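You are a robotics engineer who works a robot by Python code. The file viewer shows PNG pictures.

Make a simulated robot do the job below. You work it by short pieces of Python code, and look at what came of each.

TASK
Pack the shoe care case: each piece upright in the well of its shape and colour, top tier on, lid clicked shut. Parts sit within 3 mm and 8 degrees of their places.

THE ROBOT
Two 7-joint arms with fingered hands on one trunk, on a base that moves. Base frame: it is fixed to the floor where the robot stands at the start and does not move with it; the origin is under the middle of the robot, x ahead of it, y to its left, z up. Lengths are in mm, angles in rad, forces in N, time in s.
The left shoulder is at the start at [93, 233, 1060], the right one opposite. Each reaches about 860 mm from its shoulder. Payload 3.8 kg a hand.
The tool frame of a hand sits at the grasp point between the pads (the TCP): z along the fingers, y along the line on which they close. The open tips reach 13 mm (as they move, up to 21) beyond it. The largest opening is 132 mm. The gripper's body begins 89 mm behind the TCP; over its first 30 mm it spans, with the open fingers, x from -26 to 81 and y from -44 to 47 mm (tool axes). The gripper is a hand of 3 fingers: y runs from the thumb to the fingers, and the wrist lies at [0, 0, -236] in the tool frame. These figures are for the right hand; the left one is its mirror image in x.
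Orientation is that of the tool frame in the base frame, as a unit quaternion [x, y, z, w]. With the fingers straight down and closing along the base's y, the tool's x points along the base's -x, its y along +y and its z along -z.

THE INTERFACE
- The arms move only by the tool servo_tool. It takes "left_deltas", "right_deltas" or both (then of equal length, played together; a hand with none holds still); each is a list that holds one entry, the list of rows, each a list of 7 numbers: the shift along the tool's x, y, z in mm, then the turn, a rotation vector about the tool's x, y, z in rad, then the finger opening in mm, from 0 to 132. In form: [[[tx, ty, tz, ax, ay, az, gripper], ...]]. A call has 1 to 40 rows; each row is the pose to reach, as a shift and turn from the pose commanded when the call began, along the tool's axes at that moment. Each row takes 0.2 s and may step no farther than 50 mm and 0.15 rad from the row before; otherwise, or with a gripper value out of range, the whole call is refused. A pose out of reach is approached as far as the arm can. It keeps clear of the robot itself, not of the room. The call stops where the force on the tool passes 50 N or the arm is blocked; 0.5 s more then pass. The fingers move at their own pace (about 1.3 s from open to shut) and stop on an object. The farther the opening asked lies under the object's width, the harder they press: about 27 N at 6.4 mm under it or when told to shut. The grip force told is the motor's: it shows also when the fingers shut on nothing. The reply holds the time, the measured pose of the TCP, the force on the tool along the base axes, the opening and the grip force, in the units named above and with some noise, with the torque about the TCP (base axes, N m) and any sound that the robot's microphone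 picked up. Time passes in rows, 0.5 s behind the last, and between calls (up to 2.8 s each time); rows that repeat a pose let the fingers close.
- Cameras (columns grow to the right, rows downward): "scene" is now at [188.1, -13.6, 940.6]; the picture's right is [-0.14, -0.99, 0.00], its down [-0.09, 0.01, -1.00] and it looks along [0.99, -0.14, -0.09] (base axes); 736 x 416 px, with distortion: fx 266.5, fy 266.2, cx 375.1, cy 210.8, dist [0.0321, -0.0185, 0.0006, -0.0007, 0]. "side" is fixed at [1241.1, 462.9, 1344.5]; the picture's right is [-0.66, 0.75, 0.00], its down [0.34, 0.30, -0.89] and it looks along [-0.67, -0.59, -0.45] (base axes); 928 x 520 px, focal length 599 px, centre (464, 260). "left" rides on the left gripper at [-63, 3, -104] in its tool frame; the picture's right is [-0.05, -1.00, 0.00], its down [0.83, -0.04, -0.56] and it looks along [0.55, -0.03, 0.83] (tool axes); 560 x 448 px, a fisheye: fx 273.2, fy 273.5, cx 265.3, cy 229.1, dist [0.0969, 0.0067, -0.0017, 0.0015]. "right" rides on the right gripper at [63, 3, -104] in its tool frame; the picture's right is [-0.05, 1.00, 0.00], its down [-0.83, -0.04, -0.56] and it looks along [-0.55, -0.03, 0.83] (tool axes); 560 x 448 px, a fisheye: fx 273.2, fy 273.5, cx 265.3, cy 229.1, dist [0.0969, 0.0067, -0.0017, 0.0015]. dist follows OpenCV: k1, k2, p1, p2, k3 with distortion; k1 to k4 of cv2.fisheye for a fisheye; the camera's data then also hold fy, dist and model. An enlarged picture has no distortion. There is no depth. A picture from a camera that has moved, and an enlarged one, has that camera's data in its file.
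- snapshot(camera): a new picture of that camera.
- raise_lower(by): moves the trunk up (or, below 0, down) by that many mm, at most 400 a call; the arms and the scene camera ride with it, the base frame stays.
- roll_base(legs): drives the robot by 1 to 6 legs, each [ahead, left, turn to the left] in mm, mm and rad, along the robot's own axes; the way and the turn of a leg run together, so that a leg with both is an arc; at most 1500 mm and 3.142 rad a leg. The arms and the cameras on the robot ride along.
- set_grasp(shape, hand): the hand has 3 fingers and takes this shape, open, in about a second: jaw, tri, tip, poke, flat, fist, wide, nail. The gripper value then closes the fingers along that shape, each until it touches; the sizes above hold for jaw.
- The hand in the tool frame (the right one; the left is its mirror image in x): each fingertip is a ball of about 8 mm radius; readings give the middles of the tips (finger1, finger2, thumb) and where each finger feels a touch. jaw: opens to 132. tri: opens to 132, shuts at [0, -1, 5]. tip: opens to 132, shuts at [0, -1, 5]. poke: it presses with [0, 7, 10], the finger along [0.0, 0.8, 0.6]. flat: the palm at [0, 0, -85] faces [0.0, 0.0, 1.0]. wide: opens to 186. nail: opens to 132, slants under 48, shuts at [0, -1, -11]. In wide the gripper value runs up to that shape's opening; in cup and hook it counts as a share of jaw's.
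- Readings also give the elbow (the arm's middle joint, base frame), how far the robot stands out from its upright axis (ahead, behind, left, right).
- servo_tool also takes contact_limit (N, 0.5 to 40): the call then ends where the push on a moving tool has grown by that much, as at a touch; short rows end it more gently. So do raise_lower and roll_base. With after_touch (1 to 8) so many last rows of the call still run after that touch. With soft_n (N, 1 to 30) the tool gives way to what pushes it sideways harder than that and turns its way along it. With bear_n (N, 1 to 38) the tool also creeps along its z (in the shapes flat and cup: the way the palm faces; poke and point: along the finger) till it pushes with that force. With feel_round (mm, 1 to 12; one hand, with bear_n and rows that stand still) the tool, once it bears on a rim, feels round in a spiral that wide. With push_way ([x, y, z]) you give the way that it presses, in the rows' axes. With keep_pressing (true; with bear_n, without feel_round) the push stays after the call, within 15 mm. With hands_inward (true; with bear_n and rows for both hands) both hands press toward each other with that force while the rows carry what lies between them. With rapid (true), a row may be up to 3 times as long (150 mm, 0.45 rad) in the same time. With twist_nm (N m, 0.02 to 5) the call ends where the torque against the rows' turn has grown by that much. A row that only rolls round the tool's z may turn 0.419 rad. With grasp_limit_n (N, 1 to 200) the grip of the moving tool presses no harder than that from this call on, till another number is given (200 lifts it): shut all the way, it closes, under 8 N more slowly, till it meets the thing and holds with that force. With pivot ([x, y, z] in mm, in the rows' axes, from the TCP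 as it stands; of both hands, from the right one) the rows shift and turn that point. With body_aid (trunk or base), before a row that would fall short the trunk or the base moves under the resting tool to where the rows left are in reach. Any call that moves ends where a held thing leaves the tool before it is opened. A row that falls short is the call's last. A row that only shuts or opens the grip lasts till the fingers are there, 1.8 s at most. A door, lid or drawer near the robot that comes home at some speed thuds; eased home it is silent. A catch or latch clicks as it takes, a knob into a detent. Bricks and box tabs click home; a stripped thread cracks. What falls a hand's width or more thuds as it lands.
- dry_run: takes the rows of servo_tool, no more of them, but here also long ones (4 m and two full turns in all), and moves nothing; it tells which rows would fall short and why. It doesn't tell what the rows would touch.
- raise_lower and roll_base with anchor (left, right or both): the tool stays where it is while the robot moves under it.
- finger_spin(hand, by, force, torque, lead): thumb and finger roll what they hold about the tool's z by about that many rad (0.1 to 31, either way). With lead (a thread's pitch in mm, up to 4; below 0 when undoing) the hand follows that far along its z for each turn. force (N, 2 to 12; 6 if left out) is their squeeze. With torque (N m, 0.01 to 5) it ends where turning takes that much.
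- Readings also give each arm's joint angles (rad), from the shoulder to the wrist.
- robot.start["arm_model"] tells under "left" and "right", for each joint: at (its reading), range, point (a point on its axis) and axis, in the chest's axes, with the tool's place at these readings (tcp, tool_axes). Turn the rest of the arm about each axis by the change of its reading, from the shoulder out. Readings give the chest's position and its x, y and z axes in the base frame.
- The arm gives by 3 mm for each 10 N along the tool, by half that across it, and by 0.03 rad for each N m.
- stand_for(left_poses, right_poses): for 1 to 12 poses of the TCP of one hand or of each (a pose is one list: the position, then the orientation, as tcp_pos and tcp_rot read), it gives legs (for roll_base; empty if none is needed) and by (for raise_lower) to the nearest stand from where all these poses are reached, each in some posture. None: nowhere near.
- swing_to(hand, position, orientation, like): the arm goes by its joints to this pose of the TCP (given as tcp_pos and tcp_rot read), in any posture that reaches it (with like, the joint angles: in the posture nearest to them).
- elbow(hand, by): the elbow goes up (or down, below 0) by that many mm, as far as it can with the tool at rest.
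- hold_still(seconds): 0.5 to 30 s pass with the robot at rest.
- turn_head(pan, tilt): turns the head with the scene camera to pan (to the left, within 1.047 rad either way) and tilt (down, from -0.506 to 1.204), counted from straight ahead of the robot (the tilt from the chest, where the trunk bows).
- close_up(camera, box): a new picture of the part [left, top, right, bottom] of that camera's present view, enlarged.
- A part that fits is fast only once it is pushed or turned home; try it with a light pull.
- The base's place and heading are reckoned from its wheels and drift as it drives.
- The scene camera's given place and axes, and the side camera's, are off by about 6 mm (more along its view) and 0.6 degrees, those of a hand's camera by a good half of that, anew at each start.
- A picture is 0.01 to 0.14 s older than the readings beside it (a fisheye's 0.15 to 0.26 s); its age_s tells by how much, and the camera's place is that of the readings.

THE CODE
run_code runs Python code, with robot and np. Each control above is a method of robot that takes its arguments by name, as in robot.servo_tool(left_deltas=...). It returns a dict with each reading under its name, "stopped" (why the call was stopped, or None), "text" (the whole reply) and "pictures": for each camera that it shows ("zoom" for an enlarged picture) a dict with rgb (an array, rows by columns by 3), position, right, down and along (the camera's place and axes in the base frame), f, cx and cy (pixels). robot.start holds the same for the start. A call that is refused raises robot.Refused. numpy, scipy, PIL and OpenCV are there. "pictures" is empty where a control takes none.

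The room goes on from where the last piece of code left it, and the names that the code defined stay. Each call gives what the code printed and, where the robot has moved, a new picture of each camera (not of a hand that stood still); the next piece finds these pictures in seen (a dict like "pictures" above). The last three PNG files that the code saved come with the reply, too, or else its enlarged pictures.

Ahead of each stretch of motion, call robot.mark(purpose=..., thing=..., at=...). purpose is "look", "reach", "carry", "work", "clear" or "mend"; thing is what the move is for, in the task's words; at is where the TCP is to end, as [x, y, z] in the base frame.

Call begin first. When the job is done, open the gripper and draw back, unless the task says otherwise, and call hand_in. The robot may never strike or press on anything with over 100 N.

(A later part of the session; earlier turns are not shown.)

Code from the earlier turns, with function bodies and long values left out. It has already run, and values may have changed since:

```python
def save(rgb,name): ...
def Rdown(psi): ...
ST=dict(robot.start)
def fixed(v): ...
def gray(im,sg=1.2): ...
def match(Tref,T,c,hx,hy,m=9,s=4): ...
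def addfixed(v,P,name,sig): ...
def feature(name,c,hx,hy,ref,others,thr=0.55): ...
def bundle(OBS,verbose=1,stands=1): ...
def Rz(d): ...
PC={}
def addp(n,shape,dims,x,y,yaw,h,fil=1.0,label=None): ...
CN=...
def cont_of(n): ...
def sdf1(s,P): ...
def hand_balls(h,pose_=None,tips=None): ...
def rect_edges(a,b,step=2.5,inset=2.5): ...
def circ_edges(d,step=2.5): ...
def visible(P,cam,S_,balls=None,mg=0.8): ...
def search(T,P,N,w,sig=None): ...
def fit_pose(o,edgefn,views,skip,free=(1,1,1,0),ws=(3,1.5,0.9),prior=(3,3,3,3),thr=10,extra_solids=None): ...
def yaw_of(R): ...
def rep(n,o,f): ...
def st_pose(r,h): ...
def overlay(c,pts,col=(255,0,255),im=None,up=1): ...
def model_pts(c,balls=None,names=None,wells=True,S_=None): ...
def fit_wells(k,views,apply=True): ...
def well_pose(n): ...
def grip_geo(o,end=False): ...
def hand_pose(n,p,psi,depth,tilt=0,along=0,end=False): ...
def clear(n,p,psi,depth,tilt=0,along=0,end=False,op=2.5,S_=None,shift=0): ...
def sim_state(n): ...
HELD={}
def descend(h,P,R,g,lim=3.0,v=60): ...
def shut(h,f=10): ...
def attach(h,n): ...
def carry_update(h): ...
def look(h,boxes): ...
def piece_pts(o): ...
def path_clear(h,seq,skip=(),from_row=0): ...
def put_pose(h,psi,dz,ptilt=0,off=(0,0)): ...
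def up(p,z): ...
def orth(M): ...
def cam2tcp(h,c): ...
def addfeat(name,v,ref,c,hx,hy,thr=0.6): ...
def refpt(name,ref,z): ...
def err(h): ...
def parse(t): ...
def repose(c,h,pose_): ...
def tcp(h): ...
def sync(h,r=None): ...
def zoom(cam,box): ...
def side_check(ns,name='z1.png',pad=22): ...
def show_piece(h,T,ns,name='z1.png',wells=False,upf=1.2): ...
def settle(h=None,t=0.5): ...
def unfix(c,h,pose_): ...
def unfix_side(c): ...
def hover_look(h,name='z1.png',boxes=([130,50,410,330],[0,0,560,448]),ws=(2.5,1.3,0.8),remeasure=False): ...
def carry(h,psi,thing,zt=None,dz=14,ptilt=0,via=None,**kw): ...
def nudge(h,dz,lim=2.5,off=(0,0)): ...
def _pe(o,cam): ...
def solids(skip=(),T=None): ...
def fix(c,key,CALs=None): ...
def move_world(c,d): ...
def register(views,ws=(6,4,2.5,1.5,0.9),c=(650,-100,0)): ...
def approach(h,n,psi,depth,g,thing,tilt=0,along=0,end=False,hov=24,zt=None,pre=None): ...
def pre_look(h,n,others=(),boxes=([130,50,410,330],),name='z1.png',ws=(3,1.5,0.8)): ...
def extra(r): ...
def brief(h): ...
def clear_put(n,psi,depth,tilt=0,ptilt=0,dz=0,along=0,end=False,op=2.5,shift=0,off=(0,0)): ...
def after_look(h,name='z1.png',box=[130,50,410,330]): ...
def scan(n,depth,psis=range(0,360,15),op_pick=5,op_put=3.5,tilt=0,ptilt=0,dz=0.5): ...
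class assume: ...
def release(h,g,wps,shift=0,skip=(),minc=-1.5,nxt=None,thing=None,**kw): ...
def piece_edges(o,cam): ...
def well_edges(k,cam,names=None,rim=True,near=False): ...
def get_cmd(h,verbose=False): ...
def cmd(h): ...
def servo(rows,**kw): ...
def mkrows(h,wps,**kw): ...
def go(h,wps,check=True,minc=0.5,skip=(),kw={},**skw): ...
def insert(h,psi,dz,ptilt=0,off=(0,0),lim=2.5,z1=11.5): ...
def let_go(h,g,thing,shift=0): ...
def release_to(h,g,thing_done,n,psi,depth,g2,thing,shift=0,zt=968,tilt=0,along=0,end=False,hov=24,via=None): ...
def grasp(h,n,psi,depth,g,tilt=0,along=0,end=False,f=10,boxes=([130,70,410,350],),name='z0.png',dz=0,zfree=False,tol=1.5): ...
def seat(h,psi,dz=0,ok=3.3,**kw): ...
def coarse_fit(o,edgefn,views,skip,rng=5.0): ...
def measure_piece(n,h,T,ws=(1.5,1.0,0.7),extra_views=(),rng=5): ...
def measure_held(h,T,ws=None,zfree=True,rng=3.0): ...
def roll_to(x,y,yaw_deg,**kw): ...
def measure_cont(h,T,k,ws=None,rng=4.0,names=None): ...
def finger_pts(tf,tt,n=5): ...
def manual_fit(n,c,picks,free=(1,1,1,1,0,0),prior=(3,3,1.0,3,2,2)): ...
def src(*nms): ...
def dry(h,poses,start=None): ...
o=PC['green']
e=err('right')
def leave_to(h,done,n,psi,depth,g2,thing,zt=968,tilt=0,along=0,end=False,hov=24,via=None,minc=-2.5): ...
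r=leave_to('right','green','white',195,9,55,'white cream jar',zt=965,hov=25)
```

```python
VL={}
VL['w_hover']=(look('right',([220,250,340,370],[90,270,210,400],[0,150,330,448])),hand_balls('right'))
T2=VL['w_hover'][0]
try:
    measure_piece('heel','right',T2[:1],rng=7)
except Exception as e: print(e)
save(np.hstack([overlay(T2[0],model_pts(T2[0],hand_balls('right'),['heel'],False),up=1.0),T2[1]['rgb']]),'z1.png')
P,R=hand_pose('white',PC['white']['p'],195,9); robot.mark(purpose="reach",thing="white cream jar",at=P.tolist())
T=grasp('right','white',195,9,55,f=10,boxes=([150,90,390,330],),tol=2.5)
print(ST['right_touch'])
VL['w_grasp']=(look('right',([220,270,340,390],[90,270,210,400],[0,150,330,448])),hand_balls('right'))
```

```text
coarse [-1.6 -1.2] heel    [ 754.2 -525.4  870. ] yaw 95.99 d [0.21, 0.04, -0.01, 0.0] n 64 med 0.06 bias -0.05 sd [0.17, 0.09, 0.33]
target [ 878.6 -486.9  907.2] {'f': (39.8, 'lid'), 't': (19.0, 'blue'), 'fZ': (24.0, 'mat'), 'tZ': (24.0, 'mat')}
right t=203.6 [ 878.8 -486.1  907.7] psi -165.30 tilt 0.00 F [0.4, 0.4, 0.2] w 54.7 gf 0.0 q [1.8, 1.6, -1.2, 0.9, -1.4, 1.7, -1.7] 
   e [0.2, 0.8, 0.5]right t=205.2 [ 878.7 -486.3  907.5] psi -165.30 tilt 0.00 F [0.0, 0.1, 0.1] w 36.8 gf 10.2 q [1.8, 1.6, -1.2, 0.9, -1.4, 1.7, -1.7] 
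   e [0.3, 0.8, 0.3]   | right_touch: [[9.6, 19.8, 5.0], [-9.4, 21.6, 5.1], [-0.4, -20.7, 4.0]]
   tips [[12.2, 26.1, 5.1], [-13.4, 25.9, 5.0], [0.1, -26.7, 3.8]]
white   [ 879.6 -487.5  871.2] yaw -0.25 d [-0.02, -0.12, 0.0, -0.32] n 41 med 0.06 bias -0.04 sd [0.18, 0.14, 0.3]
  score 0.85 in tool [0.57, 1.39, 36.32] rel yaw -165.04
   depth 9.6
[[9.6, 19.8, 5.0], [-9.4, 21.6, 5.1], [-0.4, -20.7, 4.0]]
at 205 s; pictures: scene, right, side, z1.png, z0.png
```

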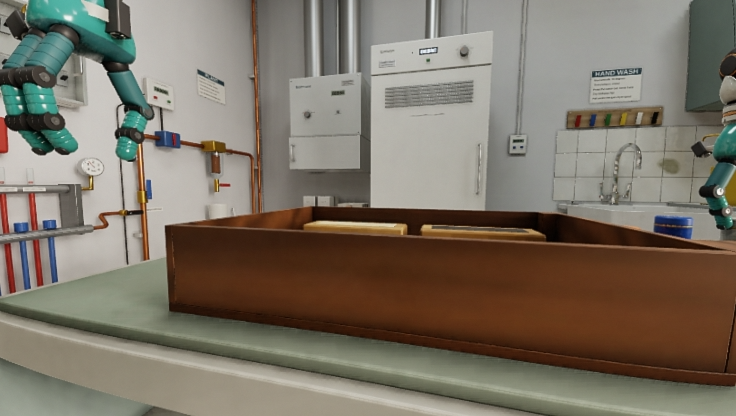

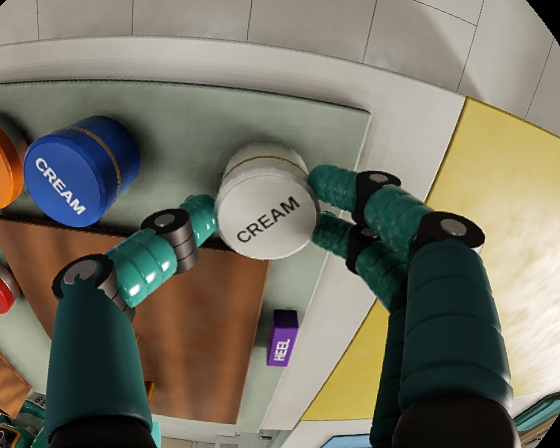

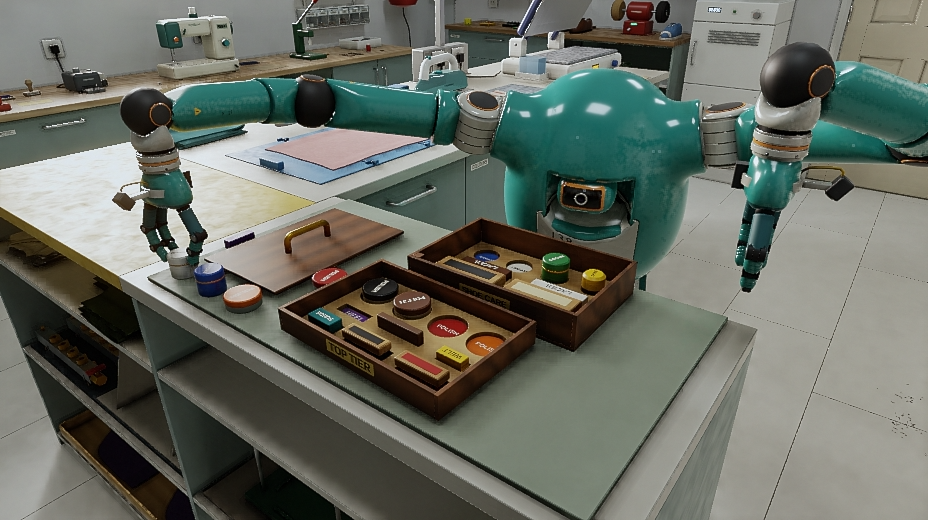

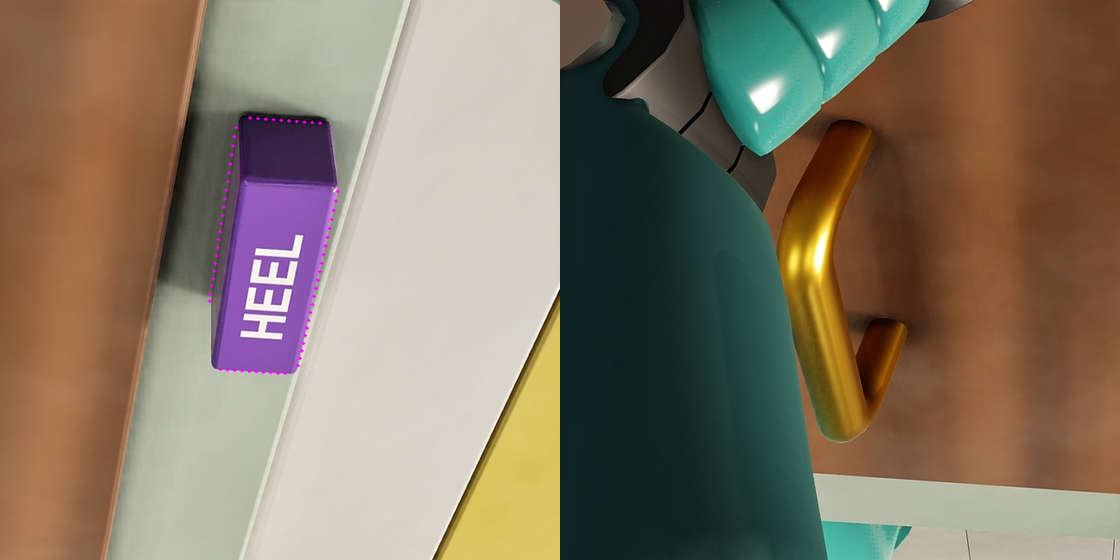

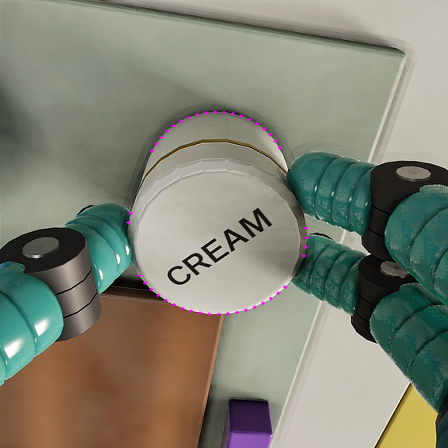

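```python
r=carry('right',212,'white cream jar',dz=16)
T=hover_look('right',boxes=([130,50,410,330],[0,0,560,448]))
VL['white_well']=(T,hand_balls('right'))
```

```text
rows 20 clear {'hand': (15.7, 'green', 19), 'piece': (15.3, 'casewall', 13)}
right t=209.6 [502.6 -61.5 926.7] psi -148.31 tilt 0.41 F [-0.1, -0.1, -1.7] w 36.6 gf 10.4 q [2.2, 1.1, -1.2, 2.3, -1.2, 1.6, 0.0] 
   e [-1.3, 0.7, -2.2]   | right_touch: [[9.2, 19.8, 4.8], [-9.3, 21.5, 5.7], [0.2, -20.8, 3.9]]
right t=210.1 [502.6 -61.7 927. ] psi -148.20 tilt 0.32 F [0.3, -0.1, -1.1] w 36.6 gf 10.0 q [2.2, 1.1, -1.2, 2.3, -1.2, 1.6, 0.0] 
score 0.66 case    [554.6 -24.8 868.4] yaw 3.12 d [-0.15, 0.1, -0.0, -0.05] n 21 med 0.16 bias 0.00 sd [0.26, 0.3, 0.25, 0.59]
   own well d [-0.0, -0.0] n 21 med 0.15
  piece - well [-0.66, -1.3, 16.24] yaw 13.72
at 210 s; pictures: scene, right, side, z1.png
```

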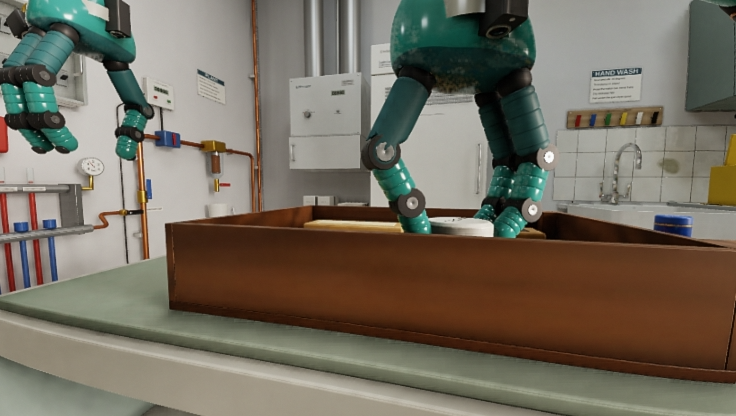

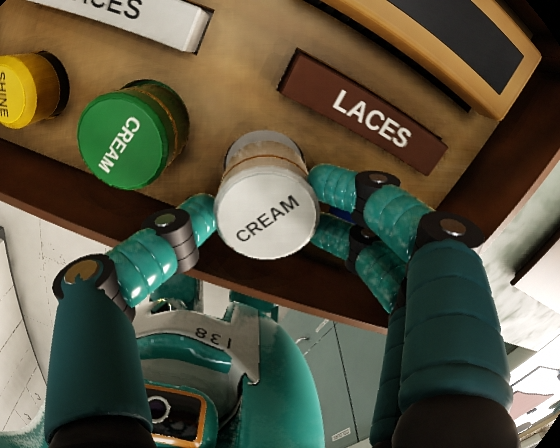

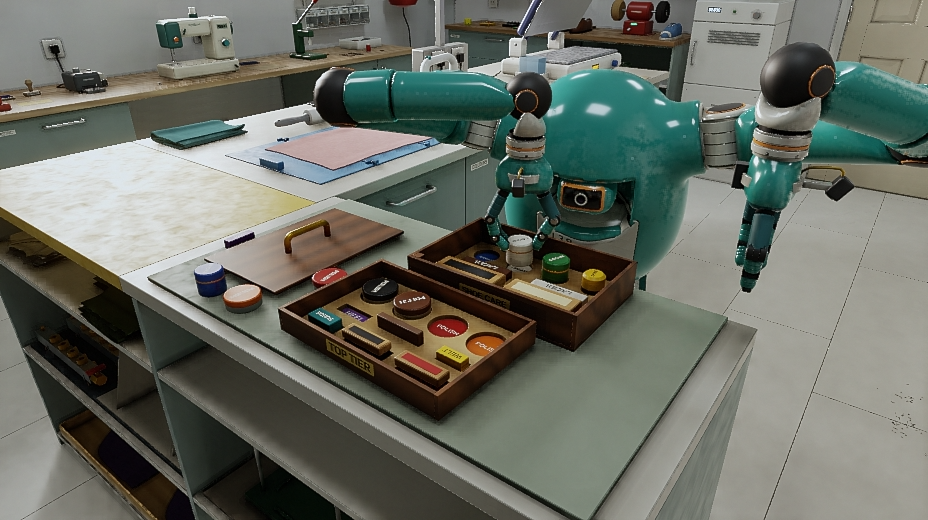

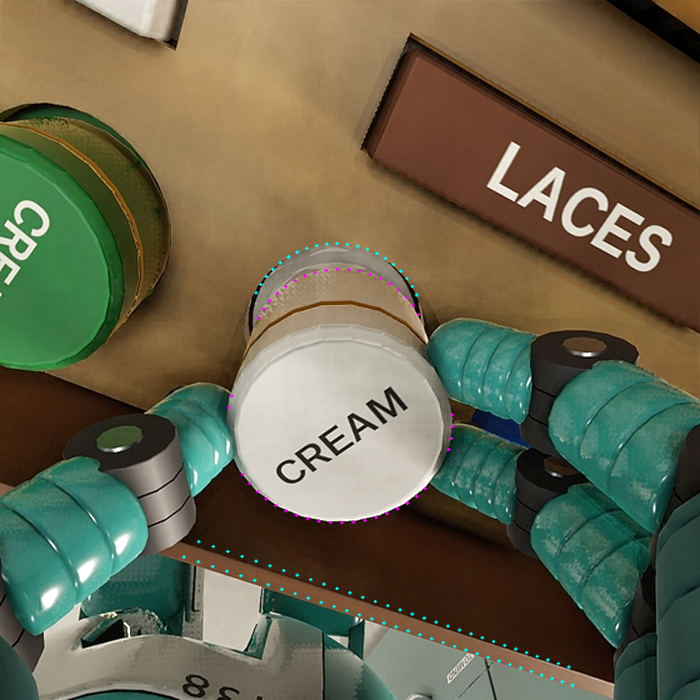

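```python
def refit_own(h,T,z=870.,yaw=None):
    n=HELD[h]['n']; k=cont_of(n); o=CN[k]; wp,_=well_pose(n)
    if yaw is not None:
        w=o['wells'][n]; o['R']=Rz(yaw); o['p'][:2]=(wp-o['R']@[w[0],w[1],0])[:2]
    o['p'][2]=z; vw=[(T,hand_balls(h))]
    g=fit_pose(o,lambda cam:well_edges(k,cam,[n],False,True)[0],vw,(),free=(1,1,0,0),ws=(1.5,1.0,0.7),prior=(3,3,1,1)); print('   own well d',g['d'][:2].round(2).tolist(),'n',g['n'],'med %.2f'%g['med'],o['p'])
    for m in o['wells']:
        if PC[m].get('placed'): PC[m]['p'],PC[m]['R']=well_pose(m)
    return err(h)
refit_own('right',T,870.,3.55)
r=insert('right',212,0); print(r['stopped']); e=err('right')
if e[2]<3.3:
    m=let_go('right',46,'white cream jar')
    for psi in (200,230,250,270): print(psi,clear('blue',PC['blue']['p'],psi,9,op=6))
    for psi in (305,312,318,324,330): print(psi,clear_put('blue',psi,9,op=3.5),clear_put('blue',psi,7,op=3.5,ptilt=4))
side_check(['white'])
```

```text
own well d [0.24, 0.17] n 21 med 0.21 [554.6 -24.3 870. ]
  piece - well [-0.92, -1.45, 14.69] yaw 13.29
  piece - well [-0.92, -1.45, 14.69] yaw 13.29
right t=211.9 [502.7 -61.8 912.3] psi -148.20 tilt 0.41 F [-0.3, -0.3, 0.7] w 36.6 gf 10.0 q [2.2, 1.1, -1.2, 2.3, -1.3, 1.6, 0.0] STOP: stopped in row 5 (right hand): the force on the tool changed by as much as was asked; the 
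   | right_touch: [[9.2, 19.9, 4.8], [-8.7, 20.7, 4.7], [0.1, -20.3, 4.3]]
  piece - well [-0.81, -1.62, -0.01] yaw 13.29
stopped in row 5 (right hand): the force on the tool changed by as much as was asked; the commanded pose now lies on the row's line, as far along as the tool got
  piece - well [-0.81, -1.62, -0.01] yaw 13.29
right t=213.0 [502.6 -61.8 912.1] psi -148.20 tilt 0.32 F [0.7, 0.4, -0.4] w 44.5 gf 0.1 q [2.2, 1.1, -1.2, 2.3, -1.3, 1.6, 0.0] 
   e [-0.8, -1.6, -0.8]200 {'f': (36.7, 'lid'), 't': (11.9, 'orange'), 'fZ': (24.0, 'mat'), 'tZ': (24.0, 'mat')}
230 {'f': (52.9, 'lid'), 't': (18.6, 'lid'), 'fZ': (24.0, 'mat'), 'tZ': (24.0, 'mat')}
250 {'f': (54.6, 'orange'), 't': (15.5, 'lid'), 'fZ': (24.0, 'mat'), 'tZ': (24.0, 'mat')}
270 {'f': (43.3, 'orange'), 't': (14.6, 'lid'), 'fZ': (24.0, 'mat'), 'tZ': (24.0, 'mat')}
305 {'f': (8.4, 'blace'), 't': (-1.5, 'casewall'), 'fZ': (17.9, 'caseinsert'), 'tZ': (17.9, 'caseinsert')} {'f': (6.9, 'blace'), 't': (3.2, 'casewall'), 'fZ': (17.7, 'caseinsert'), 'tZ': (22.1, 'caseinsert')}
312 {'f': (9.0, 'blace'), 't': (0.9, 'casewall'), 'fZ': (17.9, 'caseinsert'), 'tZ': (17.9, 'caseinsert')} {'f': (7.6, 'blace'), 't': (5.5, 'casewall'), 'fZ': (17.7, 'caseinsert'), 'tZ': (22.1, 'caseinsert')}
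318 {'f': (7.4, 'white'), 't': (3.5, 'casewall'), 'fZ': (17.9, 'caseinsert'), 'tZ': (17.9, 'caseinsert')} {'f': (6.9, 'white'), 't': (7.8, 'casewall'), 'fZ': (17.7, 'caseinsert'), 'tZ': (22.1, 'caseinsert')}
324 {'f': (3.5, 'white'), 't': (1.5, 'casewall'), 'fZ': (17.9, 'caseinsert'), 'tZ': (17.9, 'caseinsert')} {'f': (2.4, 'white'), 't': (6.0, 'casewall'), 'fZ': (17.7, 'caseinsert'), 'tZ': (22.1, 'caseinsert')}
330 {'f': (0.1, 'white'), 't': (-0.8, 'casewall'), 'fZ': (17.9, 'caseinsert'), 'tZ': (17.9, 'caseinsert')} {'f': (-1.5, 'white'), 't': (4.0, 'casewall'), 'fZ': (17.7, 'caseinsert'), 'tZ': (22.1, 'caseinsert')}
at 213 s; pictures: scene, right, side, z1.png
```

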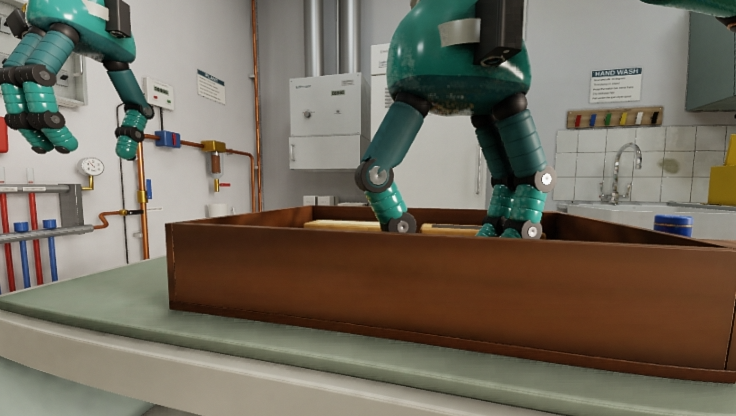

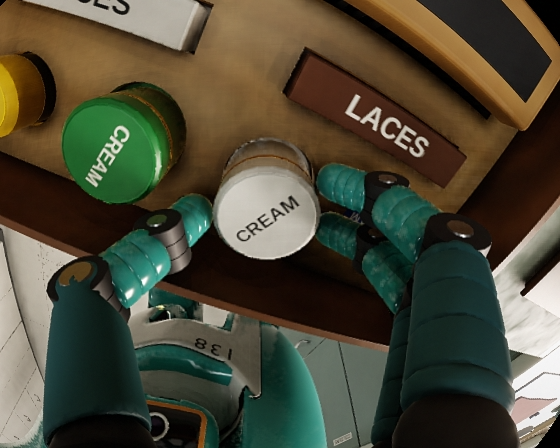

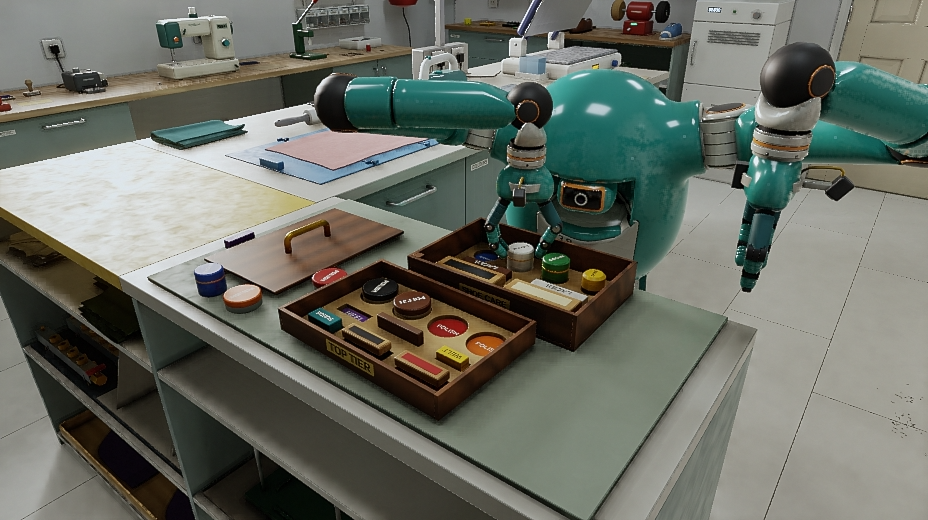

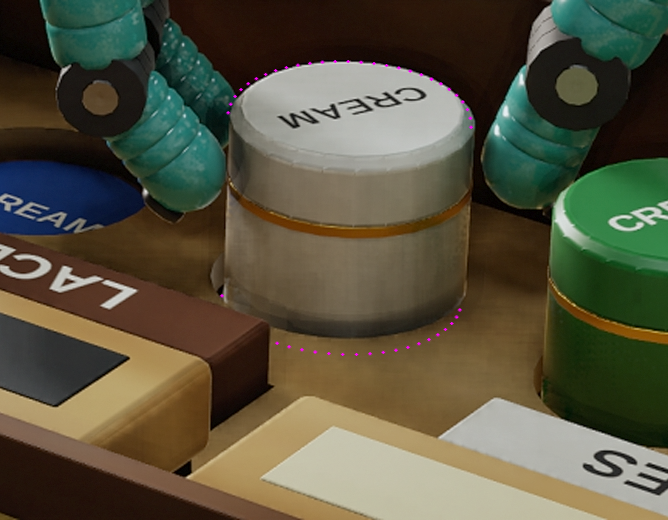

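```python
PC['blue']['p'][:2]+=[3.0,2.5]
print(clear_put('blue',317.5,7.5,tilt=3,op=3.5))
r=leave_to('right','white','blue',235,7.5,55,'blue cream jar',zt=965,hov=25,tilt=3)
T=pre_look('right','blue',['orange'],boxes=([130,50,410,330],))
VL['b_hover']=(look('right',([0,0,560,448],[200,230,400,430])),hand_balls('right'))
```

```text
{'f': (7.5, 'white'), 't': (5.4, 'casewall'), 'fZ': (17.8, 'caseinsert'), 'tZ': (21.1, 'caseinsert')}
rows 18 clear {'hand': (11.3, 'green', 0)}
right t=217.0 [ 876.3 -396.9  937.8] psi -125.23 tilt 3.03 F [0.6, 0.6, 0.5] w 54.5 gf 0.1 q [1.9, 1.5, -1.2, 0.9, -1.5, 1.8, -2.2] 
   e [-0.6, 0.1, 1.6]right t=217.5 [ 876.3 -397.   937.7] psi -125.23 tilt 2.87 F [0.2, 0.3, -0.5] w 54.5 gf 0.1 q [1.9, 1.5, -1.2, 0.9, -1.5, 1.8, -2.2] 
coarse [0.4 0.2] blue    [ 877.7 -397.2  870. ] yaw -0.25 d [-0.1, -0.01, 0.0, 0.0] n 54 med 0.13 bias -0.01 sd [0.12, 0.11]
at 218 s; pictures: scene, right, side, z1.png
```

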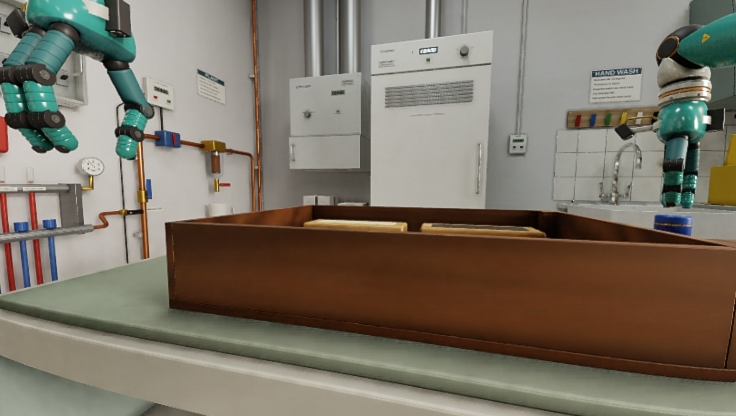

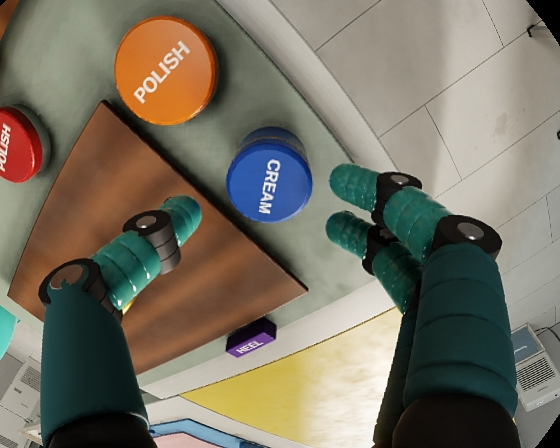

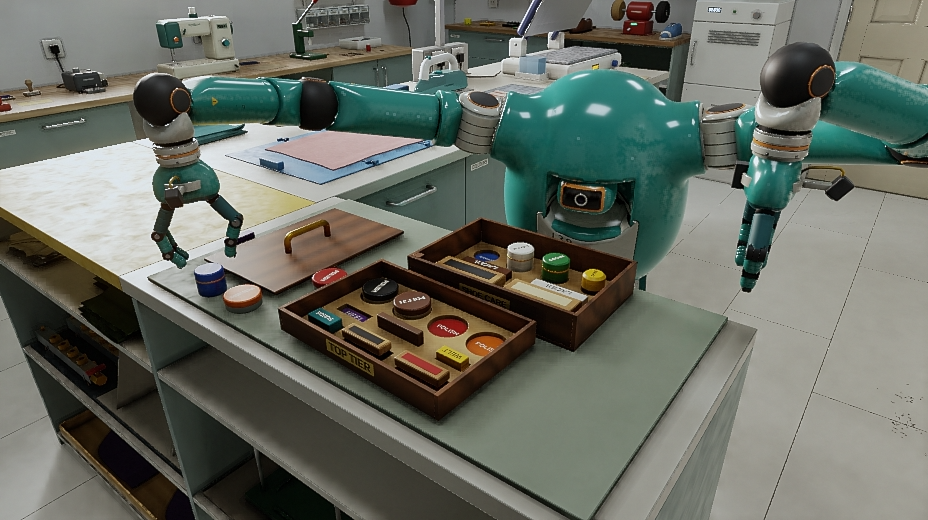

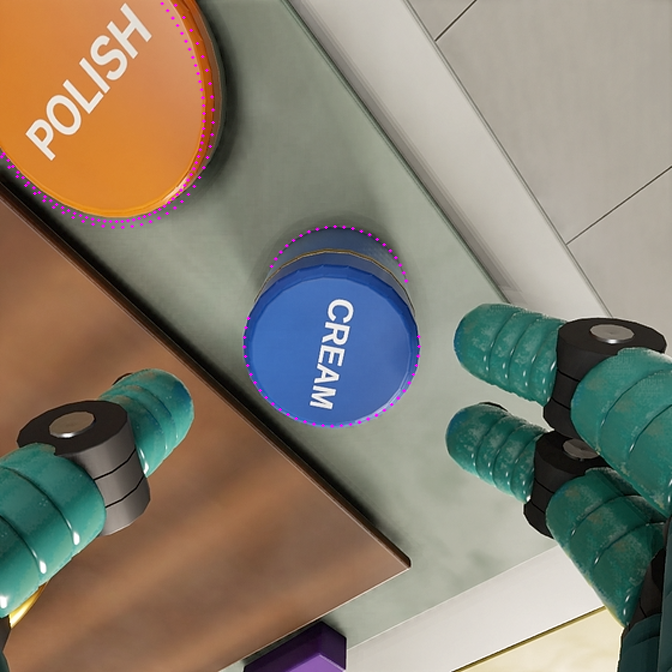

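```python
try: measure_piece('orange','right',VL['b_hover'][0][:1])
except Exception as e: print(e)
T=grasp('right','blue',235,7.5,55,tilt=3,f=10,boxes=([150,90,390,330],),tol=2.0)
print(ST['right_touch'])
VL['b_grasp']=(look('right',([0,0,560,448],)),hand_balls('right'))
show_piece('right',T,['blue'],'z0.png',upf=1.1)
```

```text
coarse [1.6 2. ] orange  [ 868.2 -319.4  870. ] yaw -0.25 d [0.23, -0.05, 0.0, 0.0] n 167 med 0.16 bias 0.08 sd [0.07, 0.07]
target [ 877.2 -396.8  908.7] {'f': (58.4, 'lid'), 't': (22.3, 'lid'), 'fZ': (23.8, 'mat'), 'tZ': (27.4, 'mat')}
right t=219.2 [ 876.6 -395.6  908.3] psi -125.33 tilt 3.03 F [-0.7, 1.1, -1.2] w 54.5 gf 0.0 q [1.8, 1.5, -1.2, 1.0, -1.4, 1.7, -2.2] 
   e [-0.6, 1.2, -0.4]right t=220.9 [ 876.8 -395.5  908.5] psi -125.34 tilt 2.93 F [0.4, 0.3, 0.9] w 36.1 gf 10.7 q [1.8, 1.5, -1.2, 1.0, -1.4, 1.7, -2.2] 
   e [-0.3, 1.5, -0.2]   | right_touch: [[9.6, 21.3, 5.9], [-9.0, 21.8, 5.9], [0.1, -19.8, 4.2]]
   tips [[11.6, 26.4, 4.6], [-11.9, 27.1, 5.3], [-0.2, -26.8, 3.8]]
blue    [ 878.2 -396.4  869.8] yaw -0.25 d [0.27, -0.23, 0.0, -0.21] n 41 med 0.07 bias -0.02 sd [0.16, 0.17, 0.31]
  score 0.83 in tool [0.17, 3.6, 38.57] rel yaw -125.08
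   depth 7.2
[[9.6, 21.3, 5.9], [-9.0, 21.8, 5.9], [0.1, -19.8, 4.2]]
at 221 s; pictures: scene, right, side, z0.png
```

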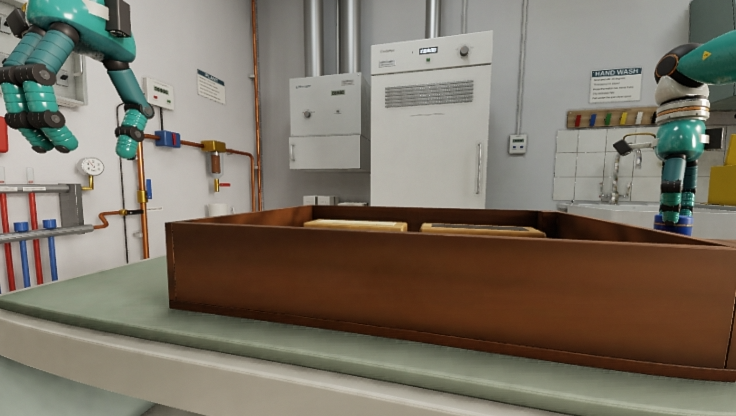

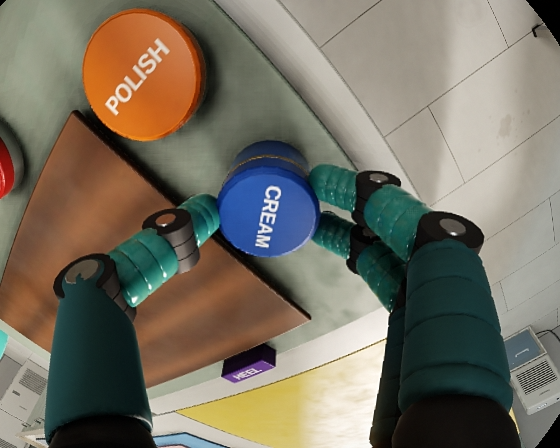

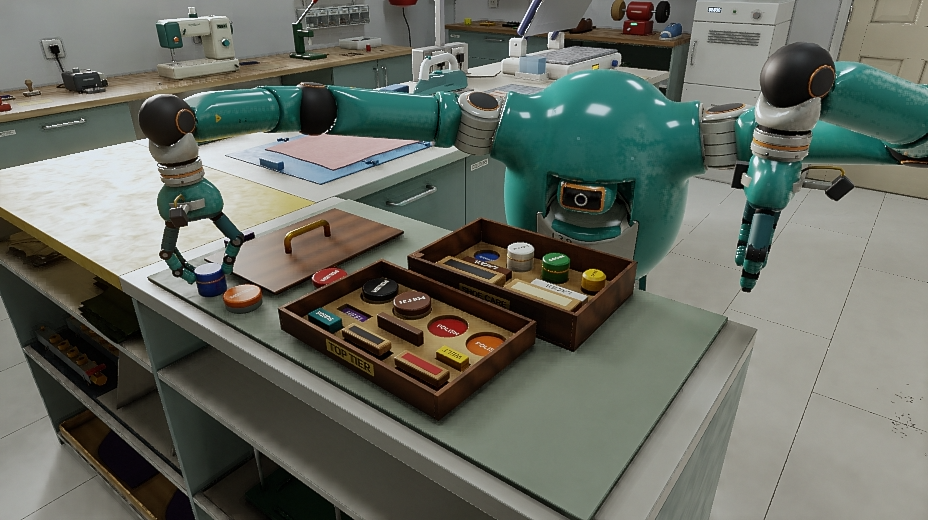

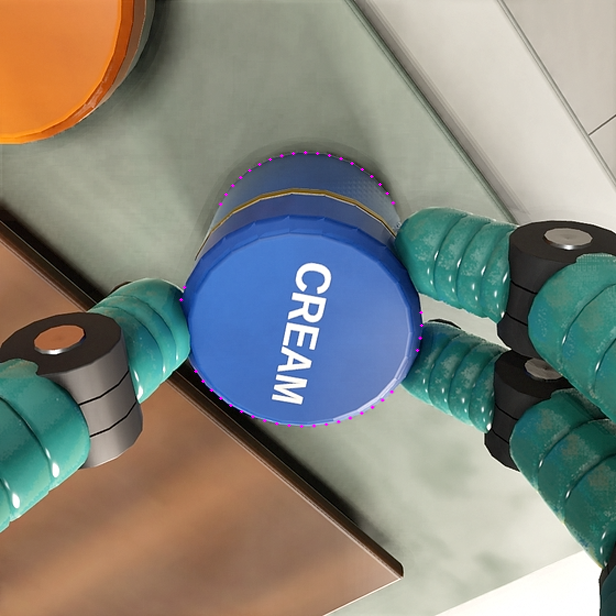

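```python
r=carry('right',317.5,'blue cream jar',dz=16)
T=hover_look('right',boxes=([130,50,410,330],[0,0,560,448]))
VL['blue_well']=(T,hand_balls('right'))
```

```text
rows 18 clear {'hand': (11.4, 'casewall', 17), 'piece': (13.9, 'casewall', 15)}
right t=224.9 [ 506.4 -132.3  930.1] psi -42.71 tilt 2.79 F [0.2, 1.6, -0.1] w 35.7 gf 10.5 q [2.0, 1.3, -1.0, 2.4, -1.1, 1.7, -1.9] 
   e [-1.6, -1.9, -0.6]   | right_touch: [[10.0, 21.1, 5.5], [-9.0, 22.0, 6.2], [0.7, -20.5, 4.2]]
right t=225.4 [ 506.8 -132.2  930.2] psi -42.71 tilt 2.72 F [0.4, 0.1, -1.7] w 35.7 gf 8.9 q [2.0, 1.3, -1.0, 2.4, -1.1, 1.7, -1.9] 
score 0.43 case    [551.9 -24.9 870. ] yaw 4.05 d [-0.14, -0.05, -0.0, -0.0] n 10 med 0.06 bias 0.02 sd [0.53, 0.36, 0.25, 0.6]
   own well d [-0.0, -0.0] n 10 med 0.06
  piece - well [0.5, -0.63, 15.5] yaw 78.32
at 225 s; pictures: scene, right, side, z1.png
```

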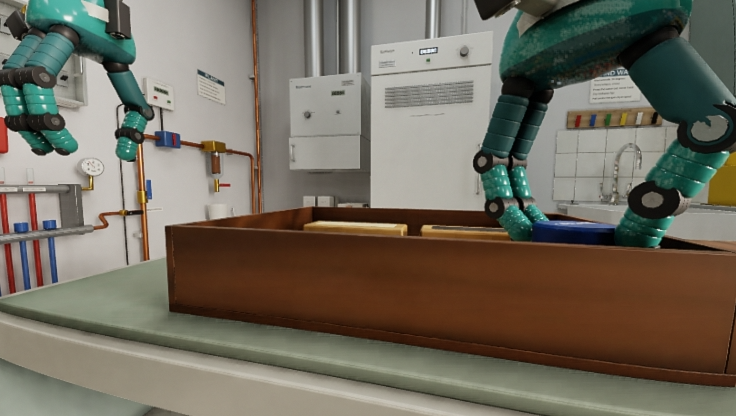

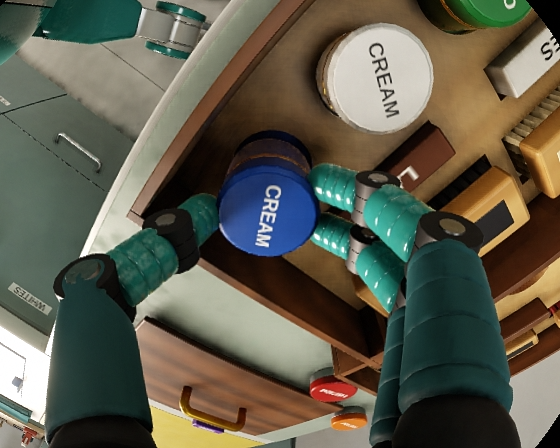

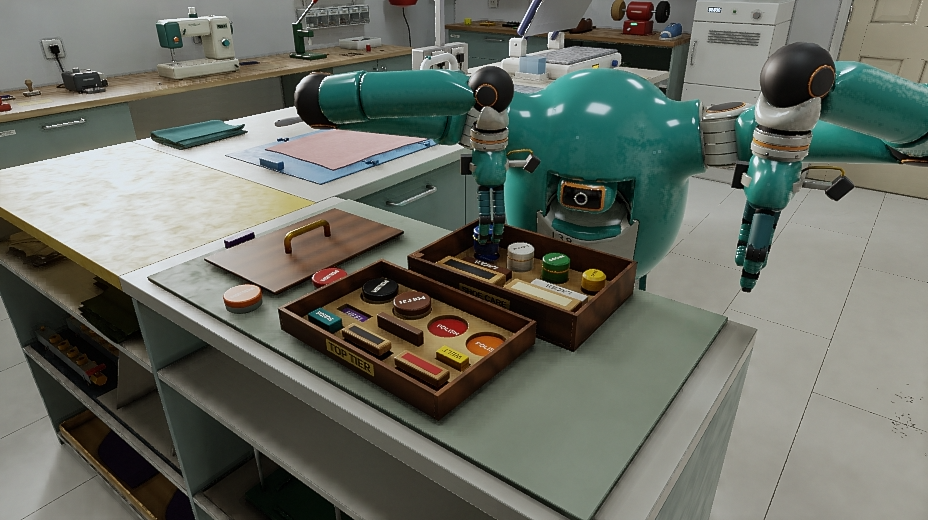

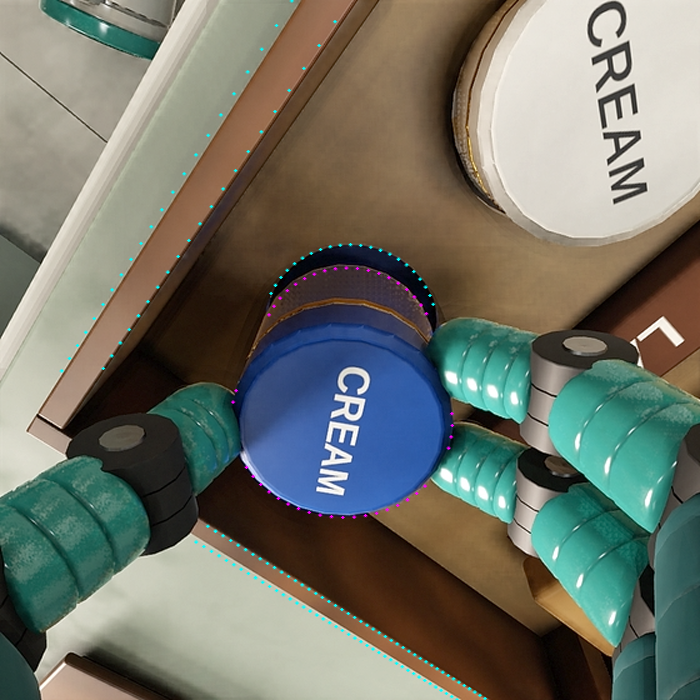

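```python
Tz=look('right',([195,100,345,250],))
measure_held('right',T[:1],rng=1.5)
refit_own('right',Tz,870.,3.55)
c=Tz[0]; im=overlay(c,model_pts(c,hand_balls('right'),[]),(0,255,255),up=1.4,im=None); im=overlay(c,model_pts(c,hand_balls('right'),['blue'],False),im=im,up=1.4)
save((255*(im/255.)**0.65).astype(np.uint8),'z1.png')
VL['blue_well2']=(look('right',([150,350,290,448],[300,310,420,430])),hand_balls('right'))
```

```text
blue    [ 507.1 -130.3  891.7] yaw 82.37 d [-0.01, -0.06, 0.0, 0.18] n 33 med 0.08 bias 0.02 sd [0.22, 0.2, 0.34]
  score 0.62 in tool [0.99, 3.44, 38.4] rel yaw -125.07
   own well d [0.34, 0.24] n 10 med 0.02 [553.2 -25.1 870. ]
  piece - well [-0.52, -0.36, 15.68] yaw 78.82
at 225 s; pictures: z1.png
```

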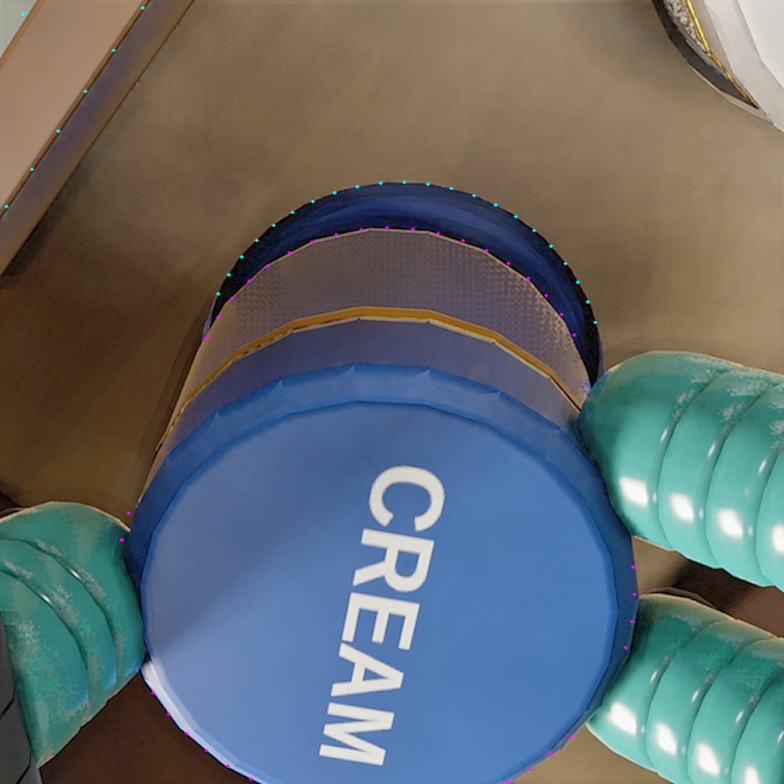

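```python
def half_off(h):
    n=HELD[h]['n']; d=cmd(h)[0]-tcp(h)[0]; return tuple(0.5*(well_pose(n)[1].T@d)[:2])
off=half_off('right'); print(off)
r=insert('right',317.5,0,off=off); print(r['stopped']); e=err('right')
if e[2]<3.3:
    m=let_go('right',45,'blue cream jar')
    for psi in (215,225,235,245): print(psi,clear('orange',PC['orange']['p'],psi,6.5,op=5.3))
    for psi in (221,226,231,236): print(psi,clear_put('orange',psi,6.5,op=2.5))
side_check(['blue'])
```

```text
(np.float64(0.5421487298161916), np.float64(0.9565316414765502))
  piece - well [-0.52, -0.36, 15.68] yaw 78.82
right t=227.6 [ 507.7 -131.   914.7] psi -42.71 tilt 2.68 F [-0.1, -0.3, 1.0] w 35.7 gf 10.2 q [2.0, 1.3, -1.1, 2.4, -1.2, 1.7, -1.9] STOP: stopped in row 6 (right hand): the force on the tool changed by as much as was asked; the 
   | right_touch: [[10.1, 20.7, 5.3], [-9.1, 20.7, 6.2], [0.1, -20.2, 3.9]]
  piece - well [0.52, 0.75, 0.18] yaw 78.82
stopped in row 6 (right hand): the force on the tool changed by as much as was asked; the commanded pose now lies on the row's line, as far along as the tool got
  piece - well [0.52, 0.75, 0.18] yaw 78.82
right t=228.6 [ 507.5 -132.   914.7] psi -42.71 tilt 2.68 F [0.0, -0.9, -0.5] w 43.7 gf 0.1 q [2.0, 1.3, -1.1, 2.4, -1.2, 1.6, -1.9] 
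   e [0.1, -1.3, -0.4]215 {'f': (41.9, 'lid'), 't': (15.5, 'lid'), 'fZ': (7.3, 'mat'), 'tZ': (7.3, 'mat')}
225 {'f': (48.5, 'lid'), 't': (8.7, 'lid'), 'fZ': (7.3, 'mat'), 'tZ': (7.3, 'mat')}
235 {'f': (54.7, 'lid'), 't': (2.3, 'lid'), 'fZ': (7.3, 'mat'), 'tZ': (7.3, 'mat')}
245 {'f': (60.1, 'lid'), 't': (-1.7, 'lid'), 'fZ': (7.3, 'mat'), 'tZ': (7.3, 'mat')}
221 {'f': (6.7, 'welt'), 't': (-3.6, 'tierwall'), 'fZ': (1.2, 'tierinsert'), 'tZ': (1.2, 'tierinsert')}
226 {'f': (5.0, 'welt'), 't': (-1.5, 'tierwall'), 'fZ': (1.2, 'tierinsert'), 'tZ': (1.2, 'tierinsert')}
231 {'f': (3.4, 'welt'), 't': (0.8, 'tierwall'), 'fZ': (1.2, 'tierinsert'), 'tZ': (1.2, 'tierinsert')}
236 {'f': (2.2, 'welt'), 't': (-1.3, 'tierwall'), 'fZ': (1.2, 'tierinsert'), 'tZ': (1.2, 'tierinsert')}
at 229 s; pictures: scene, right, side, z1.png
```

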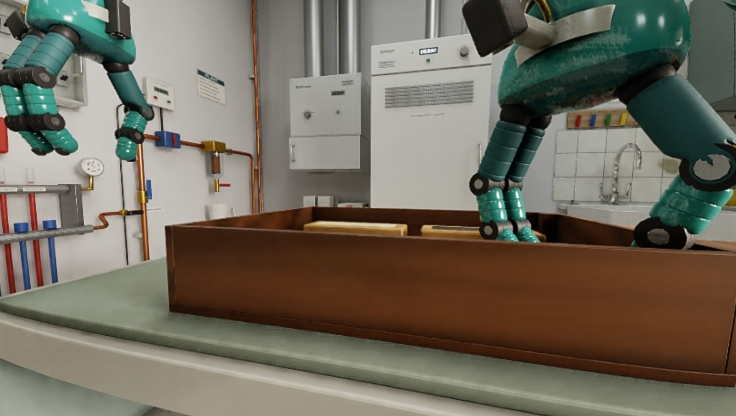

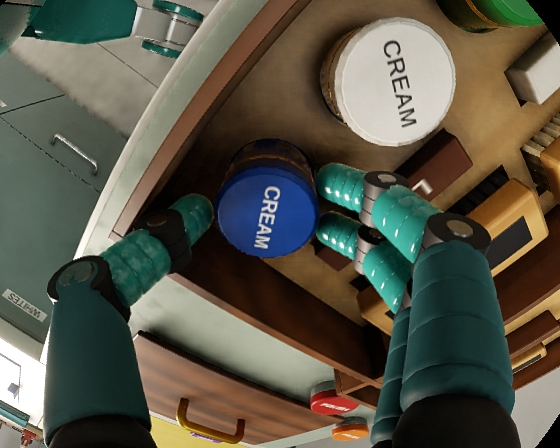

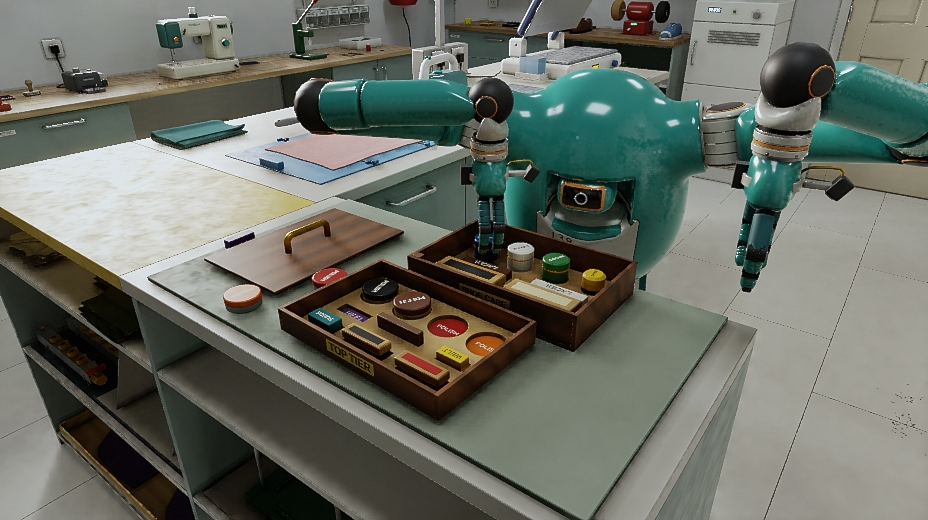

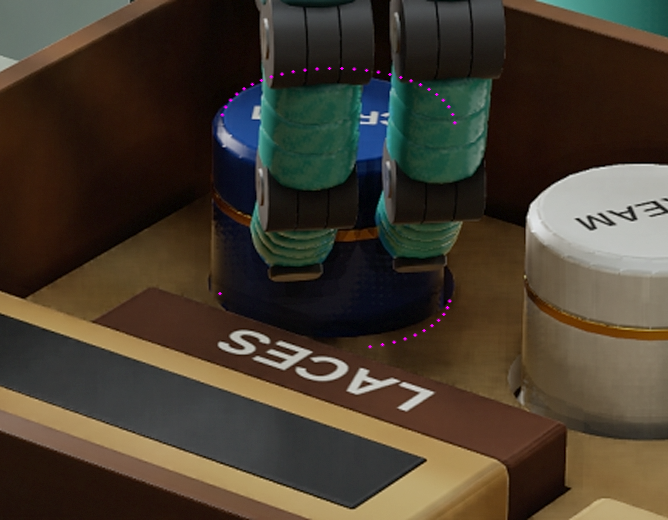

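```python
import copy
def with_placed(ns,fn):
    sv={n:(PC[n]['p'].copy(),PC[n]['R'].copy()) for n in ns}
    for n in ns: PC[n]['p'],PC[n]['R']=well_pose(n)
    try: fn()
    finally:
        for n in ns: PC[n]['p'],PC[n]['R']=sv[n]
def tab(n,psis,depth,tilt,ptilt,dz,op=2.5):
    for psi in psis:
        c=clear_put(n,psi,depth,tilt,ptilt,dz,op=op); print('  ',n,psi,'tilt',tilt,ptilt,{k:v for k,v in c.items()})
print('orange first'); tab('orange',(227,231,235),6.5,0,2.5,1.3)
with_placed(['orange'],lambda:tab('red',(300,305,310,315,320,325),6.5,0,2.5,1.3))
print('red first'); tab('red',(310,320,325,330,335),6.5,0,0,0)
with_placed(['red'],lambda:tab('orange',(223,227,231,235,239),6.5,0,2.5,1.3))
save(np.zeros((8,8,3),np.uint8),'a.png')
```

```text
orange first
   orange 227 tilt 0 2.5 {'f': (3.6, 'welt'), 't': (0.8, 'tierwall'), 'fZ': (1.0, 'tierinsert'), 'tZ': (4.1, 'tierinsert')}
   orange 231 tilt 0 2.5 {'f': (2.5, 'welt'), 't': (2.8, 'tierwall'), 'fZ': (1.0, 'tierinsert'), 'tZ': (4.1, 'tierinsert')}
   orange 235 tilt 0 2.5 {'f': (1.4, 'welt'), 't': (1.3, 'tierwall'), 'fZ': (1.0, 'tierinsert'), 'tZ': (4.1, 'tierinsert')}
   red 300 tilt 0 2.5 {'f': (2.5, 'handle'), 't': (-1.2, 'tierwall'), 'fZ': (1.0, 'tierinsert'), 'tZ': (4.1, 'tierinsert')}
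   red 305 tilt 0 2.5 {'f': (6.8, 'handle'), 't': (0.5, 'tierwall'), 'fZ': (1.0, 'tierinsert'), 'tZ': (4.1, 'tierinsert')}
   red 310 tilt 0 2.5 {'f': (6.7, 'orange'), 't': (2.6, 'tierwall'), 'fZ': (1.0, 'tierinsert'), 'tZ': (4.1, 'tierinsert')}
   red 315 tilt 0 2.5 {'f': (2.9, 'orange'), 't': (4.8, 'tierwall'), 'fZ': (1.0, 'tierinsert'), 'tZ': (4.1, 'tierinsert')}
   red 320 tilt 0 2.5 {'f': (-0.7, 'orange'), 't': (7.3, 'tierwall'), 'fZ': (1.0, 'tierinsert'), 'tZ': (4.1, 'tierinsert')}
   red 325 tilt 0 2.5 {'f': (-4.0, 'orange'), 't': (9.3, 'brpol'), 'fZ': (1.0, 'tierinsert'), 'tZ': (4.1, 'tierinsert')}
red first
   red 310 tilt 0 0 {'f': (10.9, 'handle'), 't': (0.3, 'tierwall'), 'fZ': (1.2, 'tierinsert'), 'tZ': (1.2, 'tierinsert')}
   red 320 tilt 0 0 {'f': (9.0, 'welt'), 't': (5.3, 'tierwall'), 'fZ': (1.2, 'tierinsert'), 'tZ': (1.2, 'tierinsert')}
   red 325 tilt 0 0 {'f': (9.2, 'welt'), 't': (8.2, 'tierwall'), 'fZ': (1.2, 'tierinsert'), 'tZ': (1.2, 'tierinsert')}
   red 330 tilt 0 0 {'f': (10.8, 'welt'), 't': (5.4, 'brpol'), 'fZ': (1.2, 'tierinsert'), 'tZ': (1.2, 'tierinsert')}
   red 335 tilt 0 0 {'f': (13.3, 'welt'), 't': (2.6, 'brpol'), 'fZ': (1.2, 'tierinsert'), 'tZ': (1.2, 'tierinsert')}
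   orange 223 tilt 0 2.5 {'f': (-0.3, 'red'), 't': (-1.1, 'tierwall'), 'fZ': (1.0, 'tierinsert'), 'tZ': (4.1, 'tierinsert')}
   orange 227 tilt 0 2.5 {'f': (2.6, 'red'), 't': (0.8, 'tierwall'), 'fZ': (1.0, 'tierinsert'), 'tZ': (4.1, 'tierinsert')}
   orange 231 tilt 0 2.5 {'f': (2.5, 'welt'), 't': (2.8, 'tierwall'), 'fZ': (1.0, 'tierinsert'), 'tZ': (4.1, 'tierinsert')}
   orange 235 tilt 0 2.5 {'f': (1.4, 'welt'), 't': (1.3, 'tierwall'), 'fZ': (1.0, 'tierinsert'), 'tZ': (4.1, 'tierinsert')}
   orange 239 tilt 0 2.5 {'f': (0.5, 'welt'), 't': (-0.2, 'tierwall'), 'fZ': (1.0, 'tierinsert'), 'tZ': (4.1, 'tierinsert')}
at 229 s; pictures: a.png
```

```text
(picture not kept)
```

```python
rp=PC['red']['p']; wr=well_pose('red')[0]; p0,R0=cmd('right')
t=dry('right',[(up(p0,965),R0),(up(rp,965),Rdown(275)),(up(rp,890),Rdown(275)),(up(rp,950),Rdown(275)),(up(wr,950),Rdown(323)),(up(wr,897),Rdown(323))]); print(t)
if t.startswith('every'):
    r=leave_to('right','blue','red',275,6.5,66,'red polish tin',zt=962,hov=36)
    T=pre_look('right','red',[],boxes=([110,50,410,350],))
    VL['r_hover']=(look('right',([0,0,560,448],[150,290,310,448])),hand_balls('right'))
```

```text
every row is in reach
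right fingertips at the last pose, as now bent (base frame): [[728.0, 2.0, 893.0], [748.0, -11.0, 892.0], [701.0, -54.0, 893.0]]
rows 12 clear {'hand': (5.9, 'casewall', 0)}
right t=231.3 [ 746.6 -264.9  927.9] psi -84.73 tilt 0.23 F [0.1, -0.3, -0.1] w 65.5 gf 0.2 q [1.8, 1.7, -1.1, 1.8, -1.3, 1.7, -2.2] 
   e [2.2, -1.0, -0.1]right t=231.8 [ 746.6 -264.7  928.1] psi -84.73 tilt 0.16 F [0.6, -0.4, 0.1] w 65.5 gf 0.0 q [1.8, 1.7, -1.1, 1.8, -1.3, 1.7, -2.2] 
coarse [1.4 1.4] red     [ 746.5 -262.5  870. ] yaw -0.25 d [0.04, 0.02, 0.0, 0.0] n 177 med 0.12 bias 0.05 sd [0.06, 0.06]
at 232 s; pictures: scene, right, side, z1.png
```

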